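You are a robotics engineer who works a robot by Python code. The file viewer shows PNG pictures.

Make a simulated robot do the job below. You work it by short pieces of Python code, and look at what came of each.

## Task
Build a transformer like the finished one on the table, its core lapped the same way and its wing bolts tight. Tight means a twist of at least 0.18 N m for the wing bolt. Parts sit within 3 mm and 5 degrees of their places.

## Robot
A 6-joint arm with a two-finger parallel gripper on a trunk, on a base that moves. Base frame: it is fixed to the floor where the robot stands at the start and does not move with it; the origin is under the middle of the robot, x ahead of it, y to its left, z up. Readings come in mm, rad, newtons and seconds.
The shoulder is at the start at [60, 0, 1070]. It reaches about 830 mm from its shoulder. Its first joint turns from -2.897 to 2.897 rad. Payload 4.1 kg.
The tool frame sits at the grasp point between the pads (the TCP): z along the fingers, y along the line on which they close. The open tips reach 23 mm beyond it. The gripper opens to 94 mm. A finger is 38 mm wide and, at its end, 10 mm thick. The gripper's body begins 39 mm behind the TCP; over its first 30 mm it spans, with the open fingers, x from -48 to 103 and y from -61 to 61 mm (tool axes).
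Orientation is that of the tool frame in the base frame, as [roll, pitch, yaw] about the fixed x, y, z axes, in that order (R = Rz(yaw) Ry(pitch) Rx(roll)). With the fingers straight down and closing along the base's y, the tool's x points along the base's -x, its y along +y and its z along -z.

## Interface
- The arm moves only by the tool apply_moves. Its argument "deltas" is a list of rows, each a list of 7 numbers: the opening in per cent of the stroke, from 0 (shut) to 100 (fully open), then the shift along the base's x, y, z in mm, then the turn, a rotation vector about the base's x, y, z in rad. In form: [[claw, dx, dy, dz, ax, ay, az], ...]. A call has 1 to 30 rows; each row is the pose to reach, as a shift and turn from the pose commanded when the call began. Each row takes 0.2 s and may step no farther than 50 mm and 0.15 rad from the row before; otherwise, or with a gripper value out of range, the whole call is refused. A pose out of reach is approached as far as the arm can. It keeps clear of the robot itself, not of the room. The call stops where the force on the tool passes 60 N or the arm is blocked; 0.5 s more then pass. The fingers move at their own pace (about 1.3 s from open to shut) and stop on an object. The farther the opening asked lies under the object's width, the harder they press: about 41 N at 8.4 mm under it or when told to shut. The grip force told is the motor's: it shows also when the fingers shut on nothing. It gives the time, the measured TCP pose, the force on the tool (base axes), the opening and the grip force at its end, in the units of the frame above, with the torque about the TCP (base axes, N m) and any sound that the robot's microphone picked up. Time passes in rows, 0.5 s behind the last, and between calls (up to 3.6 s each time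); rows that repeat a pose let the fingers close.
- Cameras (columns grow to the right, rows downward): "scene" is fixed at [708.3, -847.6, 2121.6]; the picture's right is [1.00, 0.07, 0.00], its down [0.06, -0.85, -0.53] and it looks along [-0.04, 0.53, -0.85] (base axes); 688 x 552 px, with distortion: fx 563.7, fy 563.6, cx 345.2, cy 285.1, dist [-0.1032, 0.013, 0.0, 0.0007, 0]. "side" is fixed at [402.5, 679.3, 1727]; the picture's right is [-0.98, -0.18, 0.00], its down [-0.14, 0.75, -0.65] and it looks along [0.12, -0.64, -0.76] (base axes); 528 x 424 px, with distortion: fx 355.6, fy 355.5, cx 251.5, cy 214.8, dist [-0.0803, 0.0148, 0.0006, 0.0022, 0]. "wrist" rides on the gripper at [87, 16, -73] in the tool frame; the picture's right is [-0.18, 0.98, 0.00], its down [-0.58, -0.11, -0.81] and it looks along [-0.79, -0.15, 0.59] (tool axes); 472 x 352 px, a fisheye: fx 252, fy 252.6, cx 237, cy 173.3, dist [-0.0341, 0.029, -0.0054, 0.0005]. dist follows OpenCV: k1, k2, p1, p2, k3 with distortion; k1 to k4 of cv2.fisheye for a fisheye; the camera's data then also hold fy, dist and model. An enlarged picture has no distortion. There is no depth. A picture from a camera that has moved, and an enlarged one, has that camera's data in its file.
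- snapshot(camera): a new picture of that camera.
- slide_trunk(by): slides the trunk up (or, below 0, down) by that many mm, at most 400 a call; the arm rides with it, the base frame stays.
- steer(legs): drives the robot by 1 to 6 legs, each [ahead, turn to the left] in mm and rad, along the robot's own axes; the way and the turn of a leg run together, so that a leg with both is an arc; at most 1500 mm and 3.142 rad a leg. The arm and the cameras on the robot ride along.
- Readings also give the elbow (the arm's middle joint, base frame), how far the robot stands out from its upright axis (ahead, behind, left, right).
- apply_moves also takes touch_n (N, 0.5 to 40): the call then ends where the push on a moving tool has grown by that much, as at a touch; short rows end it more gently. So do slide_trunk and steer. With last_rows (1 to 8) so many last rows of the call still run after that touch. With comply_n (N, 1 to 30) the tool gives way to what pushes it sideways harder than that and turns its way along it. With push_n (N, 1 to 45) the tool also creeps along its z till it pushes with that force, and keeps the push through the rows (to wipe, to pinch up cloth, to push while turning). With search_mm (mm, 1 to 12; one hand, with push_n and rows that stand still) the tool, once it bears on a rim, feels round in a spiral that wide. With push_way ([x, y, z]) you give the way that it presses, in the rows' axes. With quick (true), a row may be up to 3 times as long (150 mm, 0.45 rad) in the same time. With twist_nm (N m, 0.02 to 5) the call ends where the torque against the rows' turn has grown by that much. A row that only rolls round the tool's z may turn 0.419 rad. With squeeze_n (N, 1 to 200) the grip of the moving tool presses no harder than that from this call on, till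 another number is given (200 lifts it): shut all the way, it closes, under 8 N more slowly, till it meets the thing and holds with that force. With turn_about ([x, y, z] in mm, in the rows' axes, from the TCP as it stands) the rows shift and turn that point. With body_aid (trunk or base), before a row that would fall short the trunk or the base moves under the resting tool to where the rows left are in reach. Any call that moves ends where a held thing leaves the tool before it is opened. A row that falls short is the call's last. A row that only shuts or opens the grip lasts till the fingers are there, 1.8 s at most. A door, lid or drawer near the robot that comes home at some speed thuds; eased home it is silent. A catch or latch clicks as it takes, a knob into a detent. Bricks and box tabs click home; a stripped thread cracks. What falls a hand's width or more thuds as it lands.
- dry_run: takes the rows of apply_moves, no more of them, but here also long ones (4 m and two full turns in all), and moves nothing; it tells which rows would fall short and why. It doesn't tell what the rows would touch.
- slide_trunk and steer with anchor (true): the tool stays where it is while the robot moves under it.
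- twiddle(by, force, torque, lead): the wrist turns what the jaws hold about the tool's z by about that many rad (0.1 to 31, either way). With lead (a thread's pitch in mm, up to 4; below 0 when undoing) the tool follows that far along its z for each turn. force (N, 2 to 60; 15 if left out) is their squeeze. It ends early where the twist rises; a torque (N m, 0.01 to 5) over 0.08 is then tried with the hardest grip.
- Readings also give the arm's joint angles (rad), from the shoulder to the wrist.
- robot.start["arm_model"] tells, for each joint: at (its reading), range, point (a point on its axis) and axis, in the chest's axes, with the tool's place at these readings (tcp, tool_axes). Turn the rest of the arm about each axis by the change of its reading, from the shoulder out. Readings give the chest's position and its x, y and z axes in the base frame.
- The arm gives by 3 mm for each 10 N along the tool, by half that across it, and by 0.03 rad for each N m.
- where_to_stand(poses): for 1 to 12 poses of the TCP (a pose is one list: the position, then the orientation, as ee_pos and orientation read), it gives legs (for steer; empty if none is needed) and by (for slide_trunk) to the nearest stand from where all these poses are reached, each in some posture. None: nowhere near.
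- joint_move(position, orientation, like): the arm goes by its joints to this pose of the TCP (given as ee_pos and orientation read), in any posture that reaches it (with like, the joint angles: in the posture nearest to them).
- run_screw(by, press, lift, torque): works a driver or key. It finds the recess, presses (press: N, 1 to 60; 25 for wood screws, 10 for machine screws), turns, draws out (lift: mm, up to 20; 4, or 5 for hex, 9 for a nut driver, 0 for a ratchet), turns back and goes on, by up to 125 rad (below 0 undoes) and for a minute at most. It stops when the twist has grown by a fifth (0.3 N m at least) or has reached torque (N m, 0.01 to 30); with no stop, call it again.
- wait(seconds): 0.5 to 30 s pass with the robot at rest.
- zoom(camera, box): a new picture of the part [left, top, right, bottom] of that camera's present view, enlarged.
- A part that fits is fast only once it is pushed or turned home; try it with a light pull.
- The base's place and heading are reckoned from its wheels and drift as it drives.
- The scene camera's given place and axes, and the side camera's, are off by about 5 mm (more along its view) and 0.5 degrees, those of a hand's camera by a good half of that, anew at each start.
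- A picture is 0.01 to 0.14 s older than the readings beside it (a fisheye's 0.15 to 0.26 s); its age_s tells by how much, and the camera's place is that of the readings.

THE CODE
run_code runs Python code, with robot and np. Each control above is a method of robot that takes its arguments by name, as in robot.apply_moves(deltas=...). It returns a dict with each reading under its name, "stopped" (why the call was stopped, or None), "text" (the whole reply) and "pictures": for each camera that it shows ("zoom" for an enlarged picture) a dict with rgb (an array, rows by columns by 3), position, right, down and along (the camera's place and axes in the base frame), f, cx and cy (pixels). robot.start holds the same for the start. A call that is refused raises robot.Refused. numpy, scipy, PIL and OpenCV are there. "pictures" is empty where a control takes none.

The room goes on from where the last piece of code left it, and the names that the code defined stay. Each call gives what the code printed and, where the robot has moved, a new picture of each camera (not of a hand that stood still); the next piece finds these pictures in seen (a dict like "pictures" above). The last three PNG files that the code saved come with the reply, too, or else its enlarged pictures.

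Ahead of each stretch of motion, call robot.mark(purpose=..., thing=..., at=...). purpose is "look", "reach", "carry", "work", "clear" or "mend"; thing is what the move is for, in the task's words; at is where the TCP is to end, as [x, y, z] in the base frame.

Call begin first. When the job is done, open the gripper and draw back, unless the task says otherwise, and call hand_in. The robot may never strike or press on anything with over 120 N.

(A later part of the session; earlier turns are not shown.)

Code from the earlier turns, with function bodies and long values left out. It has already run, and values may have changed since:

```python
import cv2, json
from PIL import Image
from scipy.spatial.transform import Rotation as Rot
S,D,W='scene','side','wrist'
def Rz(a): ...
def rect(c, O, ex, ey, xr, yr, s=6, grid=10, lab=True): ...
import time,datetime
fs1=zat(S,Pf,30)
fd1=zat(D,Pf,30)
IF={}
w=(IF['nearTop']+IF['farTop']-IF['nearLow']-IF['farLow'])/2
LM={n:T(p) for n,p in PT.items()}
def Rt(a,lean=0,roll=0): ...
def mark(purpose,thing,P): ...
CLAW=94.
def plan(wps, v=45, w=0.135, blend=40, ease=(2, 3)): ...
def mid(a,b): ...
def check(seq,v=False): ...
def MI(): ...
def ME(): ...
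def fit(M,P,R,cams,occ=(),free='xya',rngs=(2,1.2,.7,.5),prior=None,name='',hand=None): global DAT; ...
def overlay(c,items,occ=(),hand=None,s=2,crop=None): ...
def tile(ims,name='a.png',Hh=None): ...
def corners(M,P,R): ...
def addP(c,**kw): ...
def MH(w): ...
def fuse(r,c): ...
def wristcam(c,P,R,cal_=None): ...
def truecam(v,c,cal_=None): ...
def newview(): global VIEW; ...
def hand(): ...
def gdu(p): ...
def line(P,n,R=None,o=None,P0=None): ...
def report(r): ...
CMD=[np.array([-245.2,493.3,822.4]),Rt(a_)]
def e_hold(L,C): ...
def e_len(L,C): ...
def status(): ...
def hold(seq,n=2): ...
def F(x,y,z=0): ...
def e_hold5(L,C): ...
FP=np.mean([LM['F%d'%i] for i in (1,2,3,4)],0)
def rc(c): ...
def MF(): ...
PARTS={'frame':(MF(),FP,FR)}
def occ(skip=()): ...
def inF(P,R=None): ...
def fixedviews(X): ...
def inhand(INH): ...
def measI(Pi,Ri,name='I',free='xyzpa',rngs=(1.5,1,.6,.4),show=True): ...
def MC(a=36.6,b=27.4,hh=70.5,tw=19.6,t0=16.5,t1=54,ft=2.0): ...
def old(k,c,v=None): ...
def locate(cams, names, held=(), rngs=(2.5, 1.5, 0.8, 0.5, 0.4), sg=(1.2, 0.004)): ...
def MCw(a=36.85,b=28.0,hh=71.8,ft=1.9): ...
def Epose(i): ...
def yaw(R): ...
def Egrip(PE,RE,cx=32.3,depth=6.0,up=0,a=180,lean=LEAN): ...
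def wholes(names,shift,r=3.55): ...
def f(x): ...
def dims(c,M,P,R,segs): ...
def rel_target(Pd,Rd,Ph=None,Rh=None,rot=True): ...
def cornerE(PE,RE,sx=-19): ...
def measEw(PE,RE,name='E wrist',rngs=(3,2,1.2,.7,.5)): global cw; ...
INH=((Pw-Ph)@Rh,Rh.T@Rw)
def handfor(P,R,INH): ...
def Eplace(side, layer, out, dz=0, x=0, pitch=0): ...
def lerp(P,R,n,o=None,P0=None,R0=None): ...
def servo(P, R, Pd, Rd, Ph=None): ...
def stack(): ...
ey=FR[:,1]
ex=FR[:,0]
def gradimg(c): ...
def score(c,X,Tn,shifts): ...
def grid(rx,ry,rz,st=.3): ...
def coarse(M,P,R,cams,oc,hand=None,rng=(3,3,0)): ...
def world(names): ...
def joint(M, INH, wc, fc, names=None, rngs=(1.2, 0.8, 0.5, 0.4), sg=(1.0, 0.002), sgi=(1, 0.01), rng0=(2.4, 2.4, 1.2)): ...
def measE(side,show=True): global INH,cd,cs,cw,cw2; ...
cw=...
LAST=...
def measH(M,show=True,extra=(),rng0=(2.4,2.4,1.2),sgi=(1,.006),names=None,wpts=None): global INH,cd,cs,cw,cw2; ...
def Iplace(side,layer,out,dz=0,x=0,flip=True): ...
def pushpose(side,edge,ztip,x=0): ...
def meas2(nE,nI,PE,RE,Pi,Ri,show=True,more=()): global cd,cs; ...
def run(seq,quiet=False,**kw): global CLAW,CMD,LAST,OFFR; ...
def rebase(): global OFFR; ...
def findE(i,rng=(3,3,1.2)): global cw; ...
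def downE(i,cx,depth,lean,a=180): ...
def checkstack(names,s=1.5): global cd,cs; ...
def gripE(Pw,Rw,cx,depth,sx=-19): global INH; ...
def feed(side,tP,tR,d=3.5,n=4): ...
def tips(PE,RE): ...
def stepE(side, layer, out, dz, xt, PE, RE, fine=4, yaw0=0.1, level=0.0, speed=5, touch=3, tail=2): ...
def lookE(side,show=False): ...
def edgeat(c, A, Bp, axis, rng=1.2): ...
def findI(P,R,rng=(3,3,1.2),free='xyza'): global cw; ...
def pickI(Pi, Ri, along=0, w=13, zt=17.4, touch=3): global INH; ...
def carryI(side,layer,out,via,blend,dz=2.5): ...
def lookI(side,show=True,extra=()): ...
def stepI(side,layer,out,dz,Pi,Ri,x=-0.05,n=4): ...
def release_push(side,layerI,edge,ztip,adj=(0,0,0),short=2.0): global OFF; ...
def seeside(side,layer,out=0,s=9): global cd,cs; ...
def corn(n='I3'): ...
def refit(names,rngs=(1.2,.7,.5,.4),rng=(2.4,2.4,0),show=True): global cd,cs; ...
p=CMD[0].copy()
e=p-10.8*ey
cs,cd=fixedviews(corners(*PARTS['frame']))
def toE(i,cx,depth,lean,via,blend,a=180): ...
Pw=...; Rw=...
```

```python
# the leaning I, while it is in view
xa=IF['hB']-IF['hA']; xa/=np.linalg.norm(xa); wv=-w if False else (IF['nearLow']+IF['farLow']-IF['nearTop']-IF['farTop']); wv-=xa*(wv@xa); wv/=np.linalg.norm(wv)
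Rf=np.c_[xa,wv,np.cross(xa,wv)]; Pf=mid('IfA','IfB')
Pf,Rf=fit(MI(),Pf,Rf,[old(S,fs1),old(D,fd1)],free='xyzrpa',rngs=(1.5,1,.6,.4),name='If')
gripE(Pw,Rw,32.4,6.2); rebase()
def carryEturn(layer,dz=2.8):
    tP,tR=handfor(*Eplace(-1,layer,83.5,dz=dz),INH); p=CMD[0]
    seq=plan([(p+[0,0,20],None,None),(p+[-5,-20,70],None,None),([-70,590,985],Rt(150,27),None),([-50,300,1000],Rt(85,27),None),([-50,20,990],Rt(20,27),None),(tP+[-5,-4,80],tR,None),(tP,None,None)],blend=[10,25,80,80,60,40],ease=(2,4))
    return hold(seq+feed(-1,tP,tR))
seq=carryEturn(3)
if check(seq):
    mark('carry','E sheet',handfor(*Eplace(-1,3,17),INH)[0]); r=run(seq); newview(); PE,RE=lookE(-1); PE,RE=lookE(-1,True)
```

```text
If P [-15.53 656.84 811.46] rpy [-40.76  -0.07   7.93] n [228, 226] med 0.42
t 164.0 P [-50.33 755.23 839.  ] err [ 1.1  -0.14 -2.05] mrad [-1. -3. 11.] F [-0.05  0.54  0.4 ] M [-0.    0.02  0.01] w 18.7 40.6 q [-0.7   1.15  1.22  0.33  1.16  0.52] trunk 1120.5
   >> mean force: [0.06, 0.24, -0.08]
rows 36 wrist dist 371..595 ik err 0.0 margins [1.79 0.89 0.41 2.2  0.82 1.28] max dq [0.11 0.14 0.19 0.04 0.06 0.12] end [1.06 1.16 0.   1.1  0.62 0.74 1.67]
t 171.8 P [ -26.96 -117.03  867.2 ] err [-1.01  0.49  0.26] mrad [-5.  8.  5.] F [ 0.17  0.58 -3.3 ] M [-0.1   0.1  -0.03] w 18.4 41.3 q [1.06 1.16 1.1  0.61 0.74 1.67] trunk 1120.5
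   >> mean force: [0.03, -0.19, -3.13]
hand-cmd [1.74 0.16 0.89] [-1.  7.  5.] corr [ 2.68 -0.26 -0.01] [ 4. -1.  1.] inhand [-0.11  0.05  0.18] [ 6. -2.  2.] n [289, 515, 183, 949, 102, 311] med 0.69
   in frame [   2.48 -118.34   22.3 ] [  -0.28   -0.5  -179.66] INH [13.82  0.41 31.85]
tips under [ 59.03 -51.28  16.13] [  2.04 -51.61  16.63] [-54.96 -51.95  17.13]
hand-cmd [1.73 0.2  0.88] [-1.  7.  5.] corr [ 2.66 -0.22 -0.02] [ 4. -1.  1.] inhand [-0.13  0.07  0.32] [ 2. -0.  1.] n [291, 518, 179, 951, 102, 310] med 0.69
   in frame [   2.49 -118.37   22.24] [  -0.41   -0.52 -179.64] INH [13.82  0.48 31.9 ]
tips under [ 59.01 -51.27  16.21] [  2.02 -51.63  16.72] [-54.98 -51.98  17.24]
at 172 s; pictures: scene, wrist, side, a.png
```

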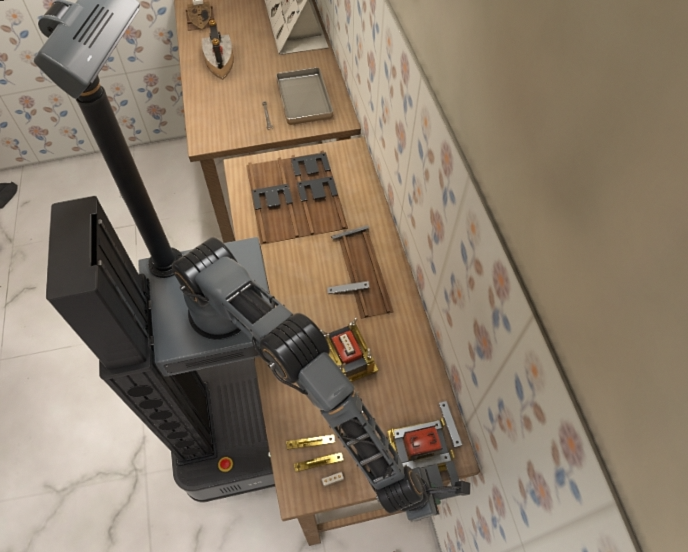

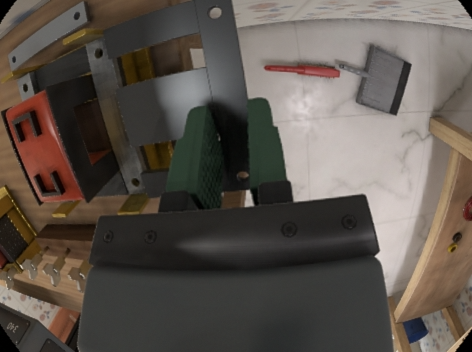

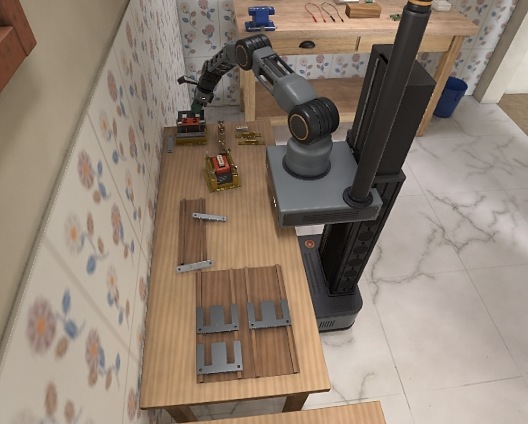

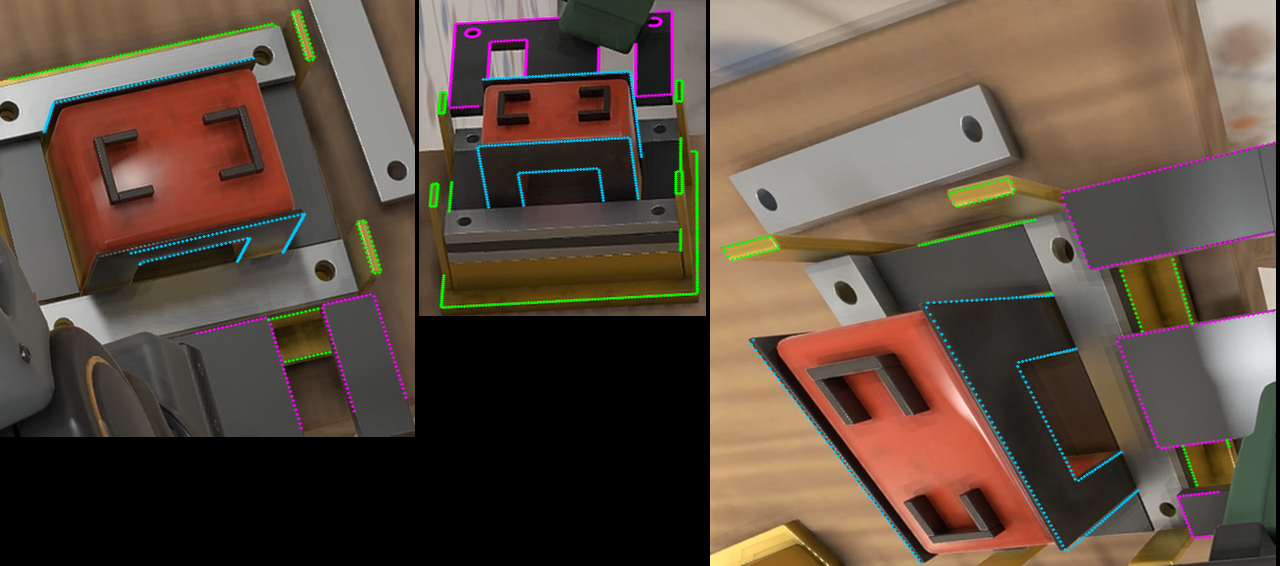

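```python
import inspect
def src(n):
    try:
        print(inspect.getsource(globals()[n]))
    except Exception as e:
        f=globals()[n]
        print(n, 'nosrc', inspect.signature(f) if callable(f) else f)
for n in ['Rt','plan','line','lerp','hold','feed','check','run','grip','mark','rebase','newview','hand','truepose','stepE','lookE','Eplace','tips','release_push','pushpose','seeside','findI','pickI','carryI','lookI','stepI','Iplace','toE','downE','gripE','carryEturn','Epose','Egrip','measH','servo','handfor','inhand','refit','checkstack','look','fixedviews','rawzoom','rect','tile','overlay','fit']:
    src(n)
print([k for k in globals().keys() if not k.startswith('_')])
```

```text
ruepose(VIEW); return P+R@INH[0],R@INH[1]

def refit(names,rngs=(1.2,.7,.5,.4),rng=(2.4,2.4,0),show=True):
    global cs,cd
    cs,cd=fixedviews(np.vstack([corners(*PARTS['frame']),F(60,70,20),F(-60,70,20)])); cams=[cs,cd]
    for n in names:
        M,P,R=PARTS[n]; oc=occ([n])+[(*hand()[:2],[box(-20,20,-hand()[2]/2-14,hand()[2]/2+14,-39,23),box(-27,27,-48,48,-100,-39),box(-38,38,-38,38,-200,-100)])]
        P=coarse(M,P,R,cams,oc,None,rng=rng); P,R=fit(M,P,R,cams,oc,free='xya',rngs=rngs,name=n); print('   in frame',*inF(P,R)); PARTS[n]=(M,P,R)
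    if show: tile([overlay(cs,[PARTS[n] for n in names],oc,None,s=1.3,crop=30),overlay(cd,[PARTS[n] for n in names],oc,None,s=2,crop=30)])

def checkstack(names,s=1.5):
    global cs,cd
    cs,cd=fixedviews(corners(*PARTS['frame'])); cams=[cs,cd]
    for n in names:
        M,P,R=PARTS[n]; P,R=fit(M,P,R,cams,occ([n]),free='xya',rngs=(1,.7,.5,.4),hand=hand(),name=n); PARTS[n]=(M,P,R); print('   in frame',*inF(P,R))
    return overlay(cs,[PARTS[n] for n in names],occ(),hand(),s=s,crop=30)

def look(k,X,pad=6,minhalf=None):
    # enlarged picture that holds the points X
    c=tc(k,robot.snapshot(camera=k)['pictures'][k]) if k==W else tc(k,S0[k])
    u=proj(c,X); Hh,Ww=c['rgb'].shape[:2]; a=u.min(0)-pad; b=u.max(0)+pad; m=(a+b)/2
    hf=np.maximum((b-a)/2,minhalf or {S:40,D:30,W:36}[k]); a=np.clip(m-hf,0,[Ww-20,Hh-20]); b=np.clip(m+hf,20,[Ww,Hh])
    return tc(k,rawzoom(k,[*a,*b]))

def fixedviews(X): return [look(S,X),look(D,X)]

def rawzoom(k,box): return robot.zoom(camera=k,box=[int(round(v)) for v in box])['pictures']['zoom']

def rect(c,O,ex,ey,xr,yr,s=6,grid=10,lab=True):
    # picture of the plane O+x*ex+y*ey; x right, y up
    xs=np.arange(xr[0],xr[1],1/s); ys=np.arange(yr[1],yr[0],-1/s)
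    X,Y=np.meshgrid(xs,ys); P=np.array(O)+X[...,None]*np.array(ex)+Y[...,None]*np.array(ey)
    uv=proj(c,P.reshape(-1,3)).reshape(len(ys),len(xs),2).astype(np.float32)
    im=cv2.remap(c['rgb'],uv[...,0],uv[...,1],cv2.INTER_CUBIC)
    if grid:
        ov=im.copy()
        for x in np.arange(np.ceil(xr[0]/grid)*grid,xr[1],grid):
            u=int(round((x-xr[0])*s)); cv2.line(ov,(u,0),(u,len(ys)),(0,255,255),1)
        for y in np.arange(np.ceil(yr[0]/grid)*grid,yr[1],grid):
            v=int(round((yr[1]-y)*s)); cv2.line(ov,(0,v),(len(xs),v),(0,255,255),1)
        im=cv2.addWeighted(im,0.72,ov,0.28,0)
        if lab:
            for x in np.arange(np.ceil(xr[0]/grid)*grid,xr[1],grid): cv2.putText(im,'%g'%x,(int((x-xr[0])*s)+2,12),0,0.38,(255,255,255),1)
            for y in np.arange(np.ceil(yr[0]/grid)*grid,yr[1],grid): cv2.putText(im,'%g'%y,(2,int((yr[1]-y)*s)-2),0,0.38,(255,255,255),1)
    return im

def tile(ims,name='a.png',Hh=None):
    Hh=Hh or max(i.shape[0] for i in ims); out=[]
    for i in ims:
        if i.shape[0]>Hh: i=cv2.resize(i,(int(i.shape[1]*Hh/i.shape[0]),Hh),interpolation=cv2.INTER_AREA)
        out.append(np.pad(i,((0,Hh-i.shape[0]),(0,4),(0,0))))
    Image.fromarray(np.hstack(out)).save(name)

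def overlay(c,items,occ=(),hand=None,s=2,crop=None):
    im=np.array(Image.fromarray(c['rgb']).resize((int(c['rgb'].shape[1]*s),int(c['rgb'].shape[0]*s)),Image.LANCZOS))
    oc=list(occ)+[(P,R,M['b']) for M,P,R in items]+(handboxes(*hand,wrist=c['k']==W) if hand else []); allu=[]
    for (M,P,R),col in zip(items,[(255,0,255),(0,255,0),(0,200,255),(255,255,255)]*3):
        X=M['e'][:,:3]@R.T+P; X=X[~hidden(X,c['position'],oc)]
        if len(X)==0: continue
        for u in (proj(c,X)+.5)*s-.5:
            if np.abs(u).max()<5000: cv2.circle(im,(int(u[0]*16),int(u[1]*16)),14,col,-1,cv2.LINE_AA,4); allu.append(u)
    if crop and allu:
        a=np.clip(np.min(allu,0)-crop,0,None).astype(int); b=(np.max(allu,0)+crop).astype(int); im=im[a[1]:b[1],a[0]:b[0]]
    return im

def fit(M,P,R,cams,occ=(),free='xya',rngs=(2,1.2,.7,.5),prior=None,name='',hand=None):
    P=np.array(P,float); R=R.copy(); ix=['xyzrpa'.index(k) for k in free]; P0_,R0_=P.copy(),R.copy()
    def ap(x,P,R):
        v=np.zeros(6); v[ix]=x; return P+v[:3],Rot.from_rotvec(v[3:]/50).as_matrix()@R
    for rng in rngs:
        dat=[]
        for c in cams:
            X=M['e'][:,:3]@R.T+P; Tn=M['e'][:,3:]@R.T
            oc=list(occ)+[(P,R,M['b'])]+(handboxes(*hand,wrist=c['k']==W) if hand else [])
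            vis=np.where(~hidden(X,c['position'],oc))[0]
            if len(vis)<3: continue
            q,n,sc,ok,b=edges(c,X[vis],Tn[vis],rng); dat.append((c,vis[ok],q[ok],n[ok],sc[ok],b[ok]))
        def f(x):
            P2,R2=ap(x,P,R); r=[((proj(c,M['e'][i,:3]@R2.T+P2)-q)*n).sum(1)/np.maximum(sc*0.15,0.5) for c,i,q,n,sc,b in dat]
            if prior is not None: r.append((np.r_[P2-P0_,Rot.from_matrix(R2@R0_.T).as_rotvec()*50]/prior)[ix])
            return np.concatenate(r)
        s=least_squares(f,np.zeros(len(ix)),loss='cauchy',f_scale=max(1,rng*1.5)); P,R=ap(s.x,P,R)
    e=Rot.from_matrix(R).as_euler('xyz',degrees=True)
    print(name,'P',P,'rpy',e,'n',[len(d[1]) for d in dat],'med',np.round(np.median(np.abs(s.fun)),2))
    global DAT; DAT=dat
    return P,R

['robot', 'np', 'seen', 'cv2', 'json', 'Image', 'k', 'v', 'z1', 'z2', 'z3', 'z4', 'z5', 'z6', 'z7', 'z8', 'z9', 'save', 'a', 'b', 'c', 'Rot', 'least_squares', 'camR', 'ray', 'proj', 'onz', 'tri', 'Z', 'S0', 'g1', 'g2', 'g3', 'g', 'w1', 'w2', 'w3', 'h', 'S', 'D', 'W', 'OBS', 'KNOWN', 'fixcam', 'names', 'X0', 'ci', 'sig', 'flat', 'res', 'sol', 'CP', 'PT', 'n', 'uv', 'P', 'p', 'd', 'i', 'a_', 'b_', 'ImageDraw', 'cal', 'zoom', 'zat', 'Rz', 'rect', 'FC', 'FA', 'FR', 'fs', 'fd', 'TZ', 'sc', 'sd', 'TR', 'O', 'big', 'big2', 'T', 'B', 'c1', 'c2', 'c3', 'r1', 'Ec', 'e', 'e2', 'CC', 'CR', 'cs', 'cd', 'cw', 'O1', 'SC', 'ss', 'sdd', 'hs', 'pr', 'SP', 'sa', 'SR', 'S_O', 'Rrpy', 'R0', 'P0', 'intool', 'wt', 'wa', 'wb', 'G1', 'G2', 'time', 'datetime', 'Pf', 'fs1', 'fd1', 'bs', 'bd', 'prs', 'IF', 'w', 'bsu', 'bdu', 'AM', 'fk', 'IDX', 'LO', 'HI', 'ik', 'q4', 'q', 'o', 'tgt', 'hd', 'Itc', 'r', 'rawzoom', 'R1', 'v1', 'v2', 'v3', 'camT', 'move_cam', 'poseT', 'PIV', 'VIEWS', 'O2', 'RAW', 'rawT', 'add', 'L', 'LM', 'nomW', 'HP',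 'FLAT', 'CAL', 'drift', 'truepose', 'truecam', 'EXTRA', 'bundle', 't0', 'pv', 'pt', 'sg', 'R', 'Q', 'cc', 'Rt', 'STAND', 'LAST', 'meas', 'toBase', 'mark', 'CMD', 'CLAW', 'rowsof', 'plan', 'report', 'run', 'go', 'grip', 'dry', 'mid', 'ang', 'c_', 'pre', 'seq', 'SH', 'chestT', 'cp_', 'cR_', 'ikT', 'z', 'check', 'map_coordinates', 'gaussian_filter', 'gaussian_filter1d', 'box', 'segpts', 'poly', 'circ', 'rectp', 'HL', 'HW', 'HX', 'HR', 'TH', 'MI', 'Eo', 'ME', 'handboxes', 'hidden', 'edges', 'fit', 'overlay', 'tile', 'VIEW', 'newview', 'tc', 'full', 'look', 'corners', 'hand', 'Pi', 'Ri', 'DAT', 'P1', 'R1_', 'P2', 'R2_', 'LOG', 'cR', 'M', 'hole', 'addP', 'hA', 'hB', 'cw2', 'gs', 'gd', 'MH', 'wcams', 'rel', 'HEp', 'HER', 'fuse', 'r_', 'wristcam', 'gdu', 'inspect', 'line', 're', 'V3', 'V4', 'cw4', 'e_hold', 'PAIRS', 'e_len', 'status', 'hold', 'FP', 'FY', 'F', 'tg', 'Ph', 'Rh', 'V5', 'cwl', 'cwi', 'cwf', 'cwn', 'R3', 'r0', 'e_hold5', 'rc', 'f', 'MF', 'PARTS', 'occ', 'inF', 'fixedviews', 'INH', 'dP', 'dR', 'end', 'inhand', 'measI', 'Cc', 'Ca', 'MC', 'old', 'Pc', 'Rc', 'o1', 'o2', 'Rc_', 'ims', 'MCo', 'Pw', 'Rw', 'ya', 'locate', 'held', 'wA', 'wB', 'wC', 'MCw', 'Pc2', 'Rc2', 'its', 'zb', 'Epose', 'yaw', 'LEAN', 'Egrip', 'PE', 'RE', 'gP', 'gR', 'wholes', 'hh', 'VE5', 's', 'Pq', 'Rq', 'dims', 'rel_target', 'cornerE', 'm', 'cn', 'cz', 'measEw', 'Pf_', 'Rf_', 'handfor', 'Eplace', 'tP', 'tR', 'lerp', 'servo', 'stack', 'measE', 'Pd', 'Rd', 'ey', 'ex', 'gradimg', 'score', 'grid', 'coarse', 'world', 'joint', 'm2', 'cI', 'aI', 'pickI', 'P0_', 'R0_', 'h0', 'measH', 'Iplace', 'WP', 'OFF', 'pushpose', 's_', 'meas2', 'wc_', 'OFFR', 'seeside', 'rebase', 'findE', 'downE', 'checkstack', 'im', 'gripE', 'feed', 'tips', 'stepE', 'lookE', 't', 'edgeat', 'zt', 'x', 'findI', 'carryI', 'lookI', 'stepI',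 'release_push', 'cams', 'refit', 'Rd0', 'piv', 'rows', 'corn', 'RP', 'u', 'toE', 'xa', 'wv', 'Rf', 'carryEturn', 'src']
at 172 s; pictures: none, as the robot has not moved
```

```python
print(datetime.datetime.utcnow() if hasattr(datetime,'datetime') else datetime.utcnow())
print(CMD[0],CLAW,LAST['width'])
PE,RE=lookE(-1,True)
Image.fromarray(np.hstack([cv2.resize(robot.snapshot(camera=S)['pictures'][S]['rgb'],(688,552)),cv2.resize(robot.snapshot(camera=D)['pictures'][D]['rgb'],(688,552))])).save('b.png')
```

```text
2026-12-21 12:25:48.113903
[ -25.94 -117.52  866.94] 0 18.4
hand-cmd [1.73 0.2  0.9 ] [-2.  7.  5.] corr [ 2.66 -0.22  0.  ] [ 3. -1.  1.] inhand [-0.15  0.01  0.31] [ 1. -0.  0.] n [293, 522, 178, 950, 102, 310] med 0.7
   in frame [   2.49 -118.38   22.23] [  -0.48   -0.52 -179.63] INH [13.8   0.49 31.94]
tips under [ 59.01 -51.27  16.27] [  2.01 -51.64  16.79] [-54.98 -52.    17.31]
at 172 s; pictures: a.png, b.png
```

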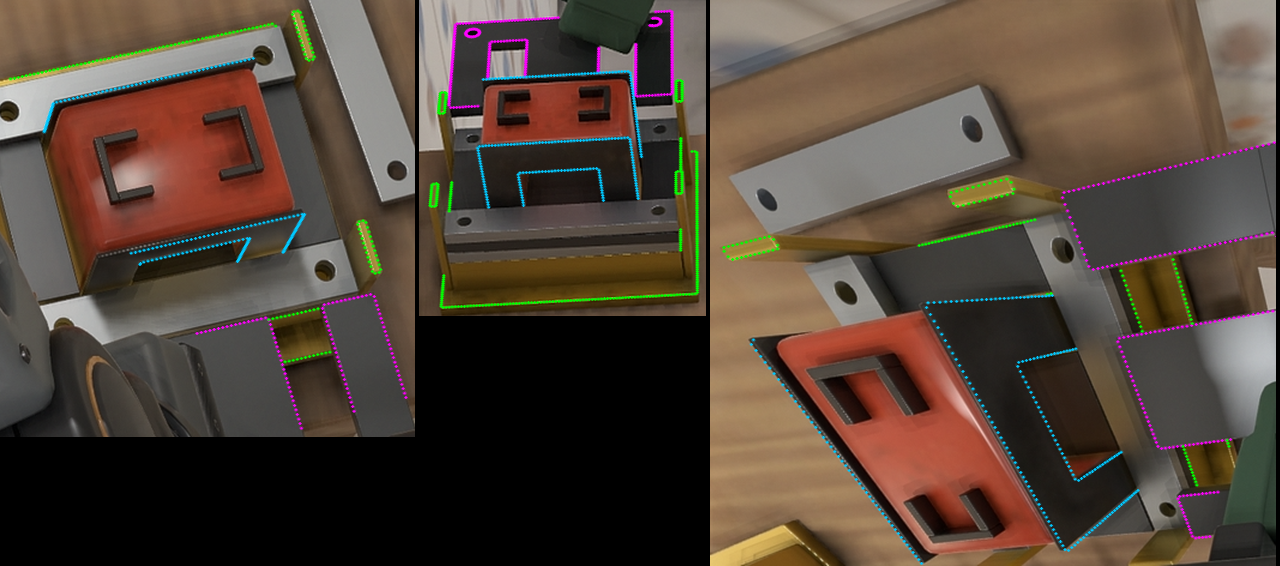

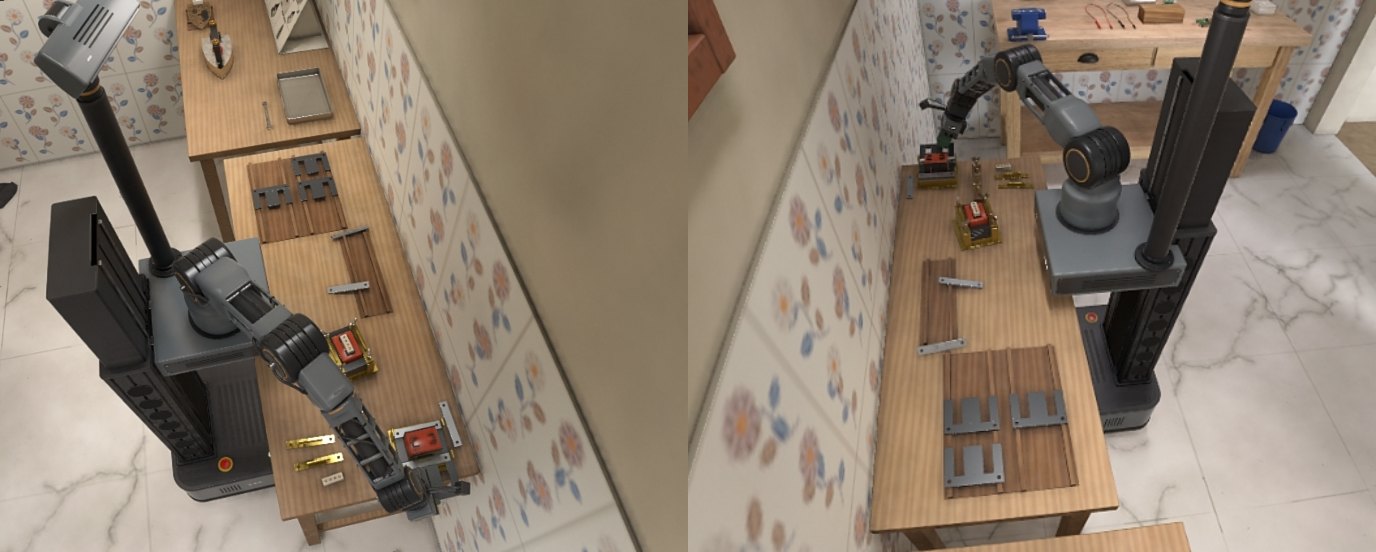

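```python
mark('carry','E sheet',CMD[0]+ey*63-ex*2)
r=stepE(-1,3,77.4,3.0,0.1,PE,RE,fine=0.4,yaw0=0.1)
PE,RE=lookE(-1,True)
```

```text
move [-2.39  2.81 -1.14]
t 173.4 P [ -28.46 -114.62  866.1 ] err [-0.16  0.05  0.3 ] mrad [-5.  8.  9.] F [ 0.43  0.4  -2.8 ] M [-0.08  0.06 -0.03] w 18.4 40.5 q [1.06 1.15 1.13 0.62 0.73 1.66] trunk 1120.5
   >> mean force: [0.32, 0.19, -2.93]
hand-cmd [1.01 0.41 0.85] [-3.  4.  9.] corr [ 2.18  0.85 -0.15] [ 2. -4. -1.] inhand [-0.05 -0.06  0.15] [-1. -2.  2.] n [296, 523, 189, 941, 101, 290] med 0.72
   in frame [  -0.53 -115.37   21.26] [  -0.42   -0.45 -179.8 ] INH [13.89  0.42 31.82]
tips under [ 56.19 -48.43  15.31] [ -0.81 -48.63  15.75] [-57.81 -48.83  16.19]
at 173 s; pictures: scene, wrist, side, a.png
```

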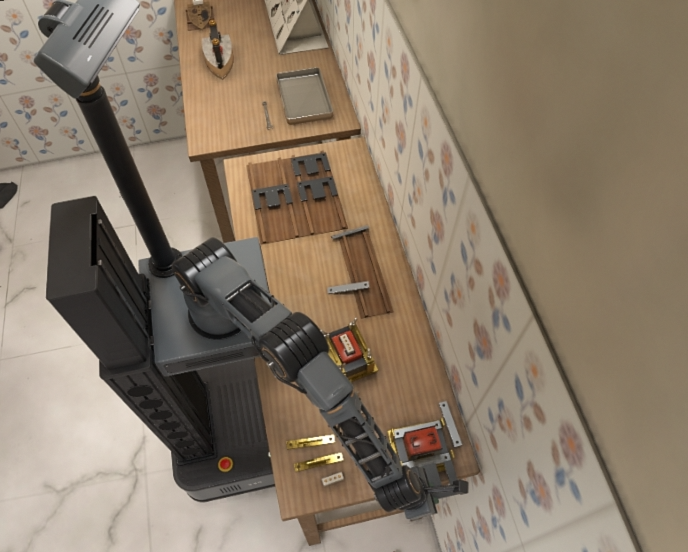

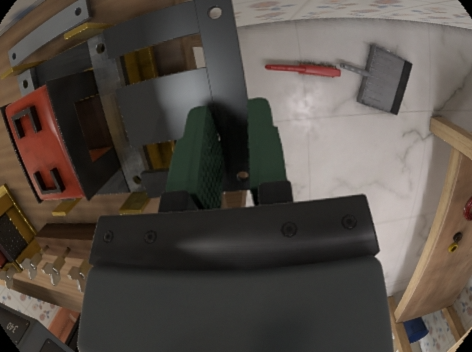

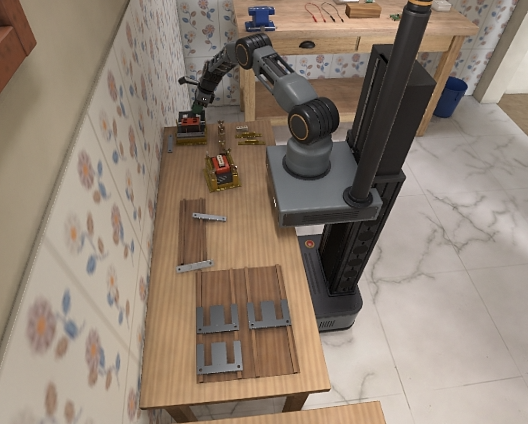

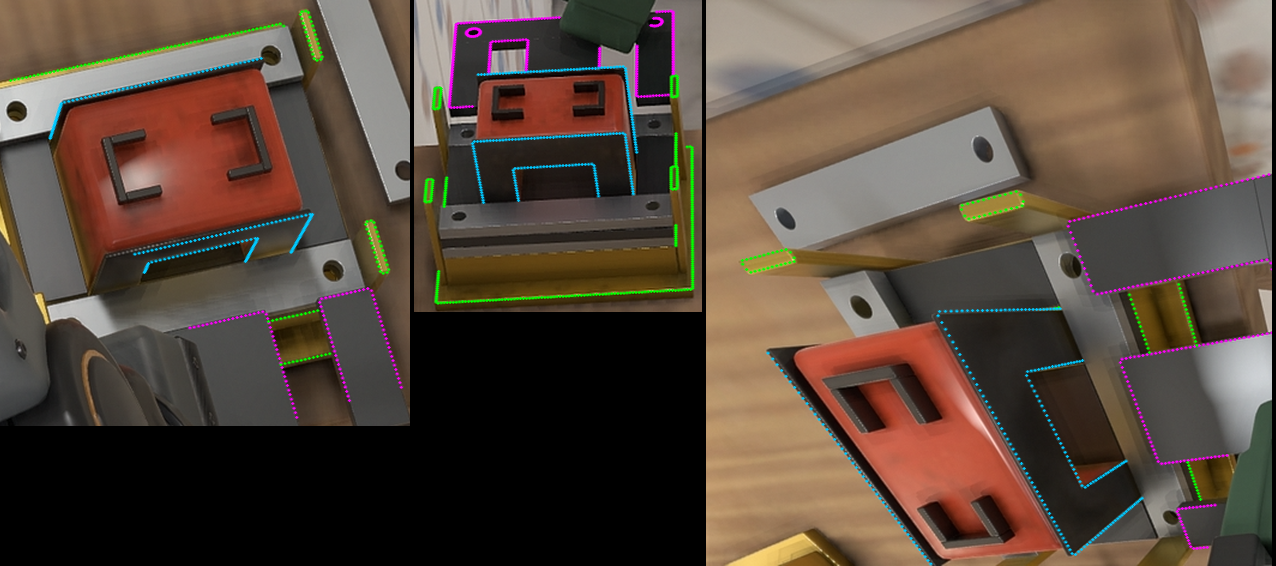

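```python
def feedE(side,layer,out,dz,xt,PE,RE,prof,yaw0=0.1,touch=3,first=0.3):
    # sideways trim in the first 0.3 mm, then along the frame; prof: [(mm, mm per row),...], last entry takes the rest
    Pd,Rd=Eplace(side,layer,out,dz=dz,x=xt); Rd=Rz(yaw0)@Rd
    Rd=Rz(((yaw(Rd)-yaw(RE))+180)%360-180)@RE
    tP,tR=servo(PE,RE,Pd,Rd); d=(tP-CMD[0]); L=abs(d@ey); u=-side*ey; print('move',inF(FP+d))
    m=tP-u*(L-first); seq=lerp(m,tR,2); s=first
    rest=L-first-sum(a for a,b in prof if a)
    for a,b in prof:
        a=a or rest; seq+=lerp(m+u*a,tR,max(1,int(np.ceil(a/b-1e-6))),P0=m,R0=tR); m=m+u*a
    r=run(hold(seq),touch_n=touch); newview(); return r
r=feedE(-1,3,59.0,3.0,0.05,PE,RE,[(3.2,.8),(None,3.5),(2.1,.7)])
PE,RE=lookE(-1,True)
```

```text
move [ 0.58 18.12 -0.17]
t 176.6 P [-27.15 -96.9  867.1 ] err [ 0.3  -0.33  1.46] mrad [-5.  8. 11.] F [-0.61 -0.66 -3.2 ] M [-0.09  0.06  0.02] w 18.4 41.3 q [1.04 1.1  1.23 0.65 0.68 1.63] trunk 1120.5
   >> mean force: [0.13, 0.0, -2.83]
hand-cmd [1.77 0.54 0.82] [-1.  7. 12.] corr [ 2.43  0.43 -0.75] [ 3. -0.  2.] inhand [-0.09 -0.   -0.03] [ 1.  2. -1.] n [301, 382, 231, 685, 98, 265] med 0.71
   in frame [  0.64 -97.02  20.95] [  -0.56   -0.53 -179.66] INH [13.8   0.42 31.79]
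tips under [ 57.19 -29.93  15.07] [  0.2  -30.27  15.6 ] [-56.8  -30.61  16.13]
at 177 s; pictures: scene, wrist, side, a.png
```

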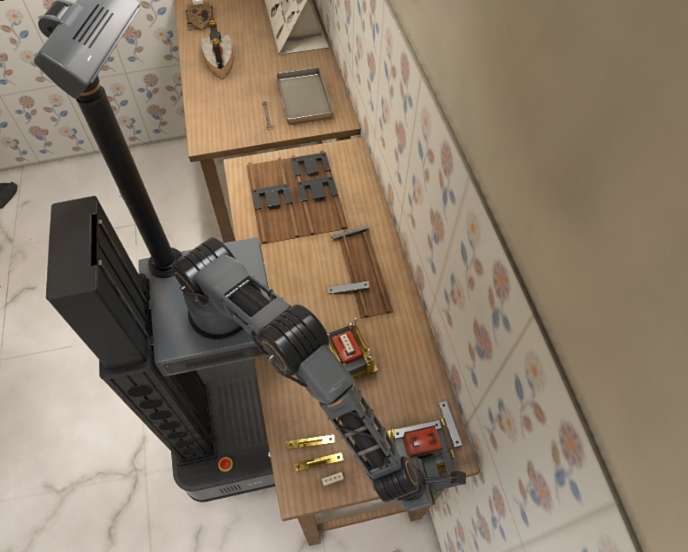

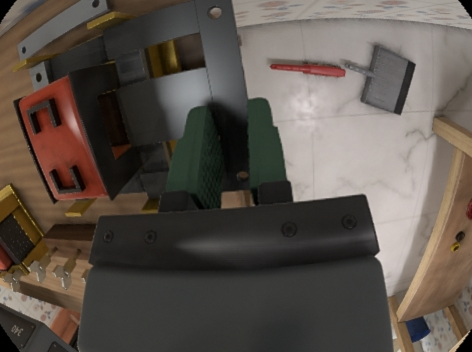

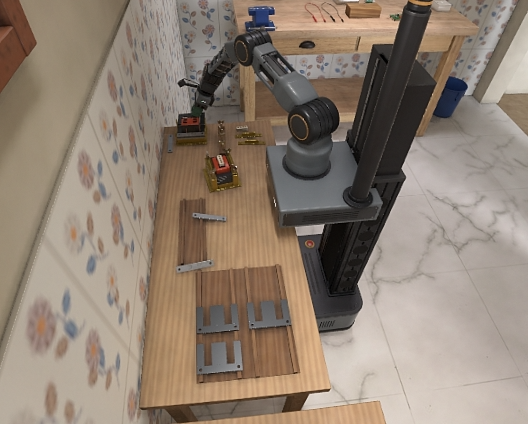

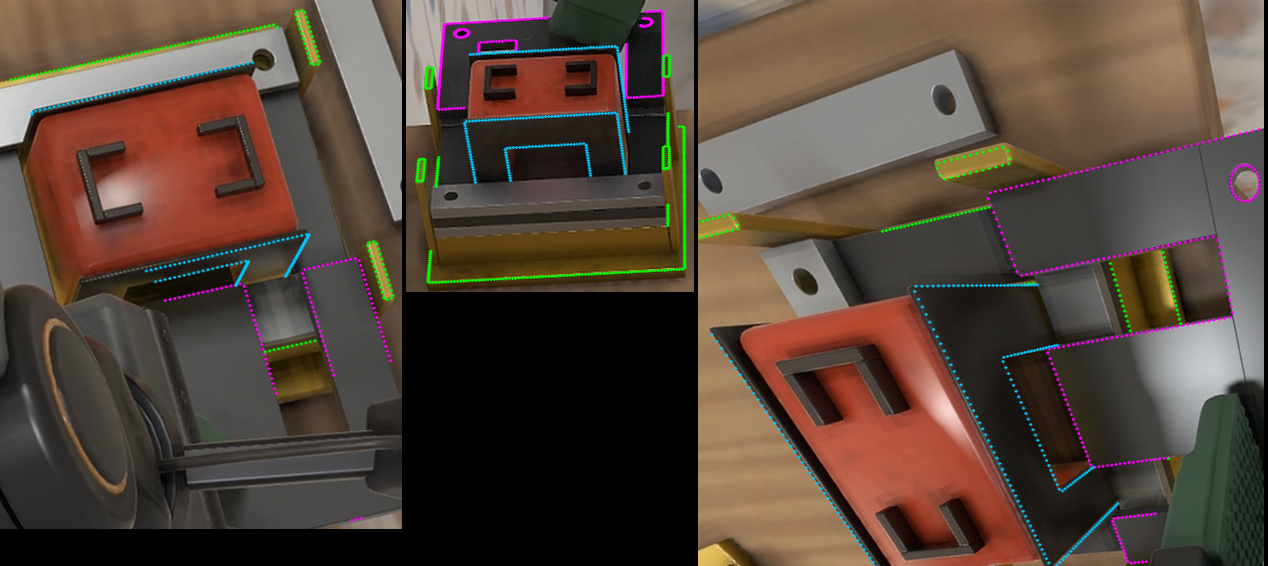

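```python
r=feedE(-1,3,17.0,1.4,0.35,PE,RE,[(4.8,.8),(None,4.5),(2.1,.7)],yaw0=0.3)
PE,RE=lookE(-1,True)
```

```text
move [-0.29 41.74 -1.46]
t 179.6 P [-28.77 -80.01 865.4 ] err [-1.27  0.13  1.23] mrad [-5.  8. 10.] F [ 1.45 -1.46 -2.3 ] M [-0.07  0.06 -0.09] w 18.4 40.9 q [1.03 1.06 1.31 0.69 0.64 1.59] trunk 1120.5
   >> stopped in row 12: the force on the tool changed by as much as was asked; the commanded pose now lies on the row's line, as far along as the tool got
STOPPED, cmd [-27.5  -80.14 864.17]
hand-cmd [ 1.21 -0.25  0.89] [ 0.  6. 13.] corr [ 2.34 -0.17 -0.99] [ 4. -2.  4.] inhand [ 0.02  0.02 -0.01] [1. 2. 0.] n [260, 321, 238, 524, 71, 222] med 0.69
   in frame [ -0.15 -81.4   19.32] [  -0.67   -0.33 -179.67] INH [13.69  0.44 32.05]
tips under [ 56.43 -14.31  13.77] [ -0.57 -14.64  14.1 ] [-57.56 -14.96  14.42]
at 180 s; pictures: scene, wrist, side, a.png
```

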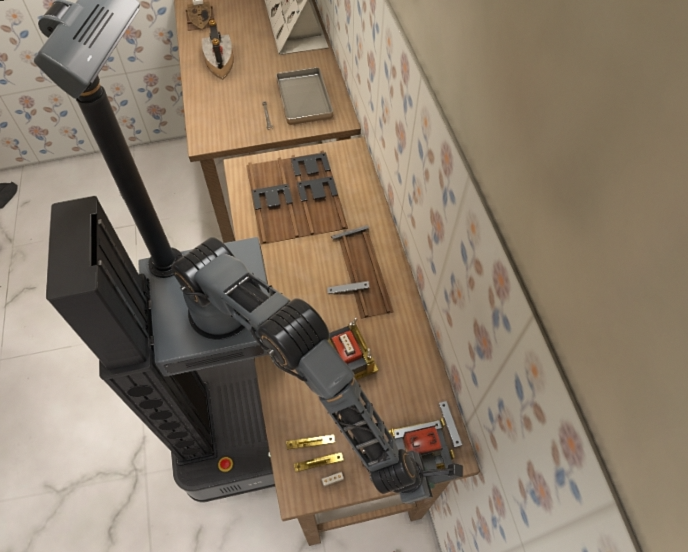

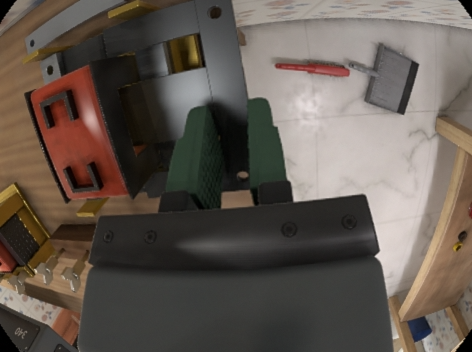

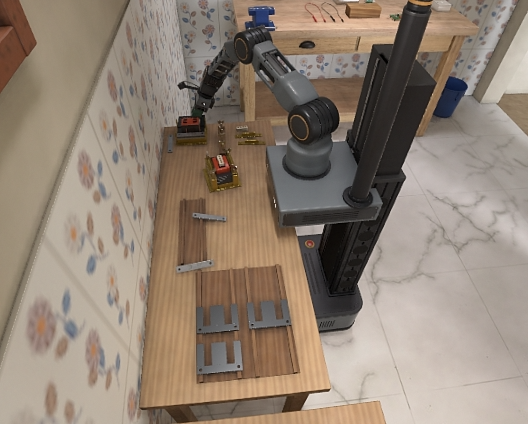

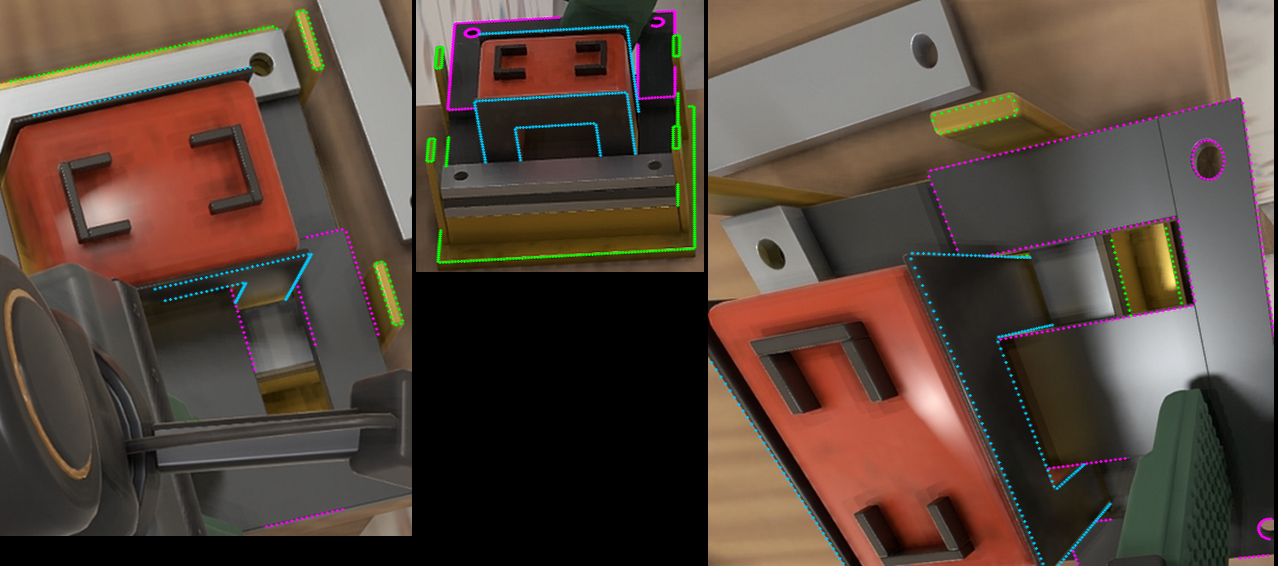

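```python
r=feedE(-1,3,17.0,1.2,0.45,PE,RE,[(2,1),(None,3),(2.1,.7)],yaw0=0.2,touch=4)
PE,RE=lookE(-1,True)
```

```text
move [ 0.6  26.16 -0.03]
t 182.8 P [-28.41 -57.96 864.3 ] err [-1.83  0.14  0.15] mrad [-0.  2.  6.] F [-1.48  0.63 -2.6 ] M [-0.06  0.08  0.07] w 18.4 41.1 q [1.01 1.01 1.42 0.76 0.58 1.54] trunk 1120.5
   >> stopped in row 13: the force on the tool changed by as much as was asked; the commanded pose now lies on the row's line, as far along as the tool got
STOPPED, cmd [-26.58 -58.1  864.15]
hand-cmd [0.28 1.17 0.25] [ 1. -3.  6.] corr [2.54 0.83 0.12] [ 2. -5. -1.] inhand [ 0.12  0.3  -0.46] [-3. -2.  1.] n [192, 257, 185, 249, 47, 220] med 0.76
   in frame [ -0.41 -57.56  18.75] [ -0.61   0.05 179.7 ] INH [13.53 -0.15 32.12]
tips under [56.94  8.9  13.51] [-0.06  9.2  13.46] [-57.06   9.5   13.41]
at 183 s; pictures: scene, wrist, side, a.png
```

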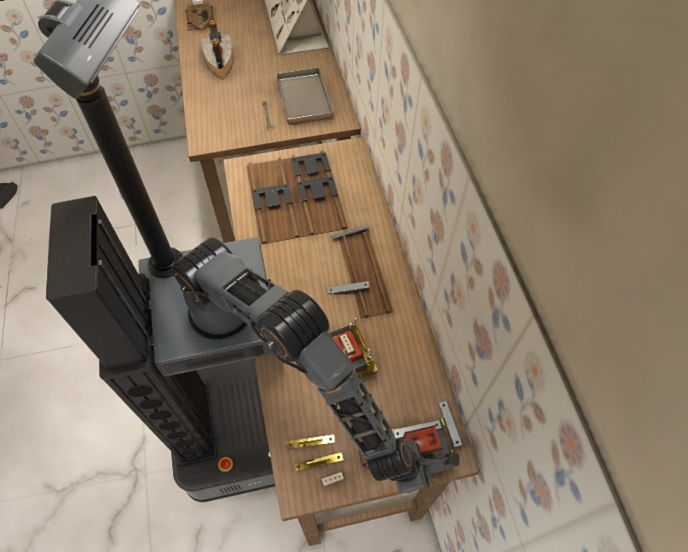

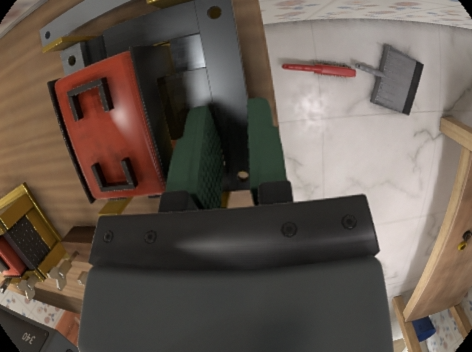

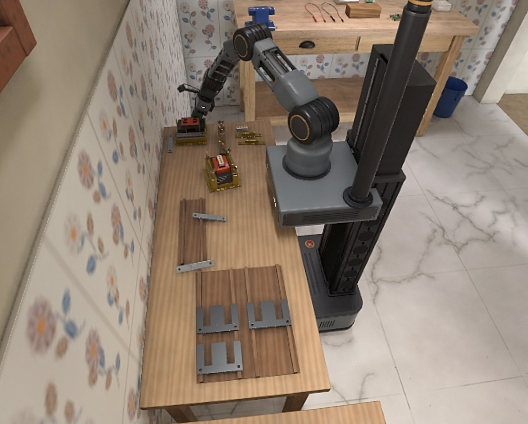

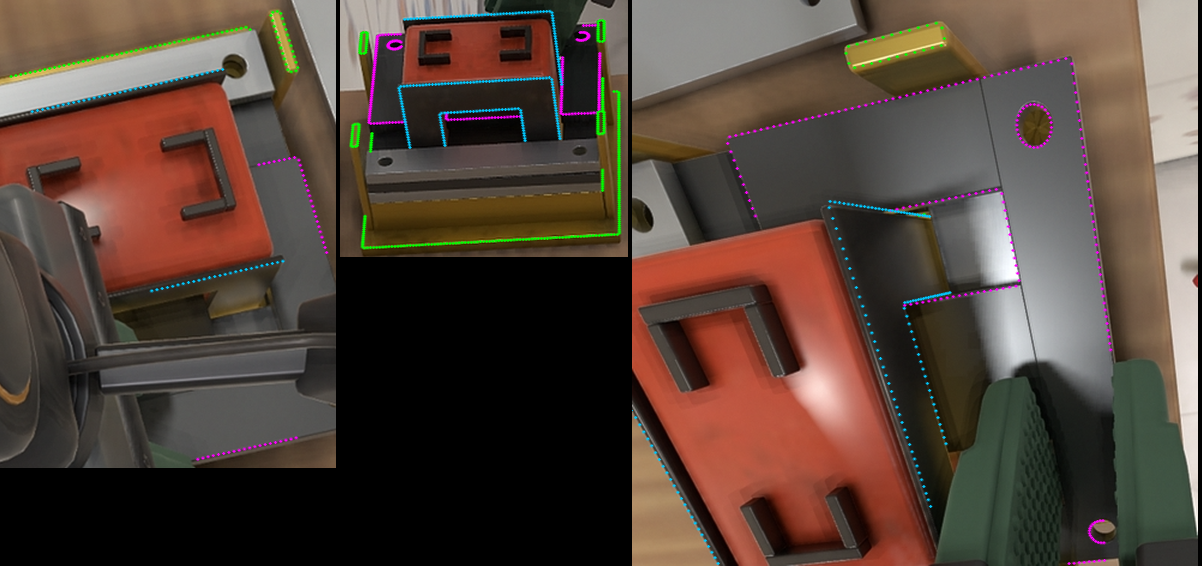

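```python
r=run(hold(line(CMD[0]+ey*2.6,4)),touch_n=4); newview()
PE,RE=lookE(-1,True)
```

```text
t 184.1 P [-27.37 -54.31 863.7 ] err [-0.83  1.19 -0.45] mrad [-0.  4.  8.] F [-1.13  0.43 -3.1 ] M [-0.11  0.15  0.09] w 18.4 42.1 q [1.   1.01 1.43 0.76 0.57 1.54] trunk 1120.5
   >> mean force: [-1.36, -0.58, -3.28]
hand-cmd [1.02 1.6  0.28] [1. 3. 9.] corr [2.05 0.17 0.55] [ 1. -0.  2.] inhand [ 0.02 -0.26 -0.11] [-2.  0. -3.] n [189, 271, 188, 220, 48, 235] med 0.75
   in frame [  0.16 -54.47  18.74] [ -0.43  -0.25 179.94] INH [13.55 -0.11 32.02]
tips under [57.2  12.21 12.98] [ 0.21 12.27 13.24] [-56.79  12.33  13.49]
at 184 s; pictures: scene, wrist, side, a.png
```

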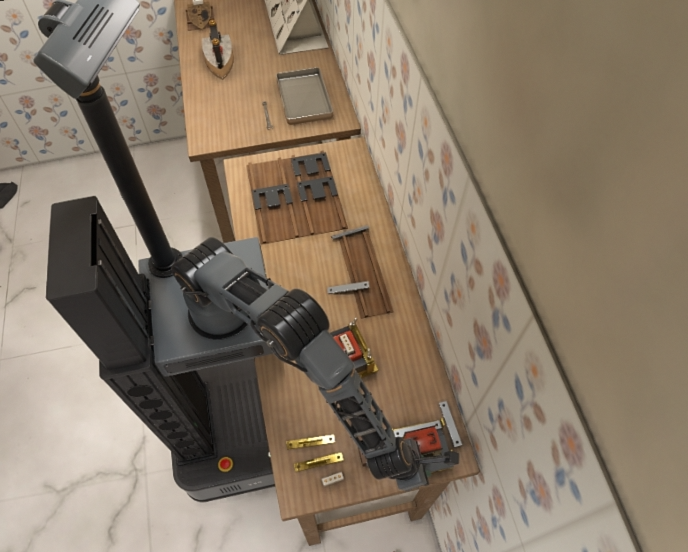

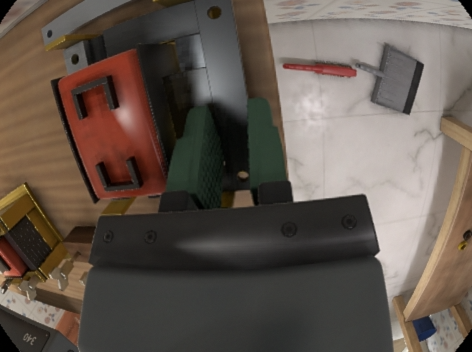

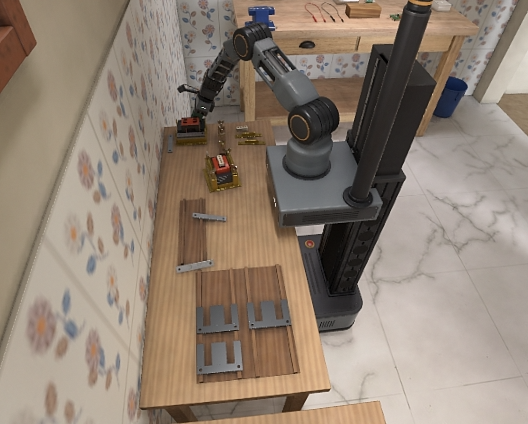

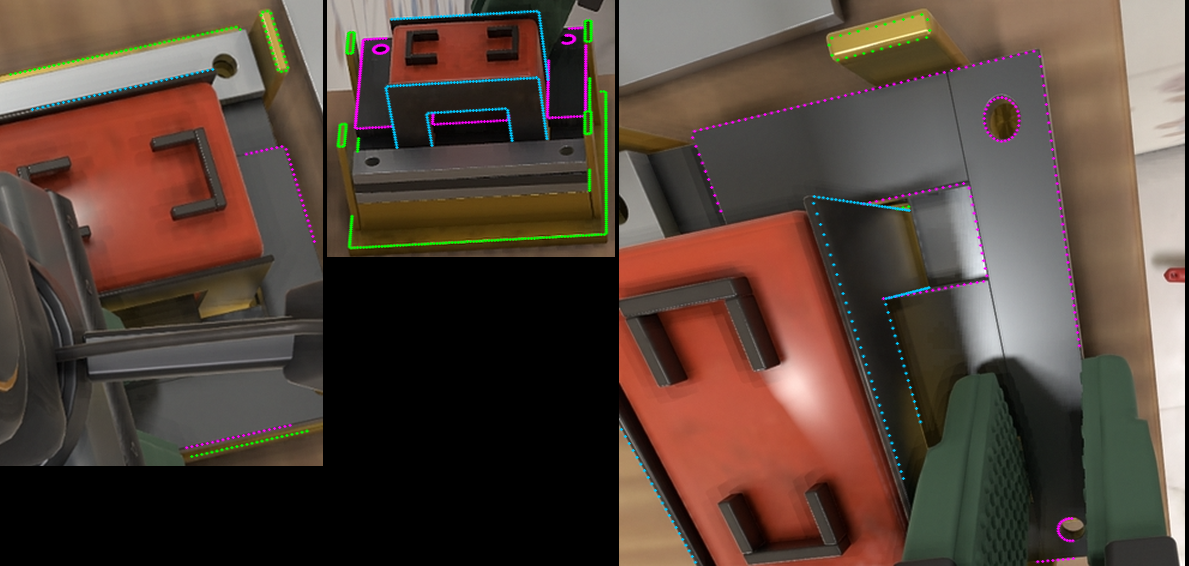

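```python
print({k:np.round(v,1) for k,v in LM.items() if k[0] in 'Ist' or k[0]=='E'})
A_,B_=LM['IsA'],LM['IsB']; 
def poseAB(A,B):
    x=(B-A)/np.linalg.norm(B-A); y=np.cross([0,0,1.],x); y/=np.linalg.norm(y); return (A+B)/2,np.c_[x,y,np.cross(x,y)]
Ps,Rs=poseAB(A_,B_); print(Ps,Rot.from_matrix(Rs).as_euler('xyz',degrees=True))
cs,cd=fixedviews(corners(MI(),Ps,Rs)+0)
Ps,Rs=fit(MI(),Ps,Rs,[cs,cd],free='xyzrpa',rngs=(2,1.2,.7,.5),name='Is')
tile([overlay(cs,[(MI(),Ps,Rs)],s=1),overlay(cd,[(MI(),Ps,Rs)],s=1)])
```

```text
{'ItA': array([-241.6,  542.3,  806.1]), 'ItB': array([-249.3,  447.4,  806.2]), 'ImA': array([-50.7, 531.2, 818.8]), 'ImB': array([ 43.9, 541.1, 818.9]), 'IsA': array([-110.8,  474.4,  807.9]), 'IsB': array([-17.5, 462. , 821.8]), 'IfA': array([-63.3, 650.4, 811.4]), 'IfB': array([ 31.7, 662.9, 811.6]), 's1A': array([-293.2,   79.3,  803.4]), 's1B': array([-198.3,   72.1,  803.5]), 's2A': array([-284.4,   23.9,  803.3]), 's2B': array([-189.2,   25.4,  803.5]), 't1': array([-229.8,  -24. ,  813.5]), 't4': array([-196.9,  -20.5,  813.7]), 'InA': array([-263. ,  253.9,  806.2]), 'InB': array([-215.5,  337.1,  806.1]), 'E1a': array([-264.8,  966.9,  818.8]), 'E1b': array([-169.7,  967.2,  818.8]), 'E2a': array([-124.6,  967.1,  818.8]), 'E2b': array([-29.5, 967.4, 818.8]), 'E3a': array([-264.7,  861.7,  818.8]), 'E3b': array([-169.5,  861.7,  818.8]), 'E4a': array([-124.3,  862. ,  818.8]), 'E4b': array([-29.2, 862.3, 818.8]), 'E5a': array([-264.4,  756.3,  818.9]), 'E5b': array([-169.2,  756.4,  818.8]), 'E6a': array([-124.1,  756.9,  818.8]), 'E6b': array([-29. , 756.7, 818.8]), 'IbA': array([ 89.8,  91.4, 806.1]), 'IbB': array([ 92.6,  -3.7, 806.1]), 'ts1': array([-111. ,  252.8,  892.4]), 'ts4': array([-117.2,  285.3,  892.4]), 'ItA4': array([-244.2,  542.6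,  806.1]), 'ItB4': array([-251.9,  447.8,  806.2])}
[-64.11 468.19 814.88] [ 0.   -8.41 -7.58]
Is P [-63.92 468.2  814.68] rpy [ 1.31 -8.52 -7.6 ] n [230, 230] med 0.46
at 184 s; pictures: a.png
```

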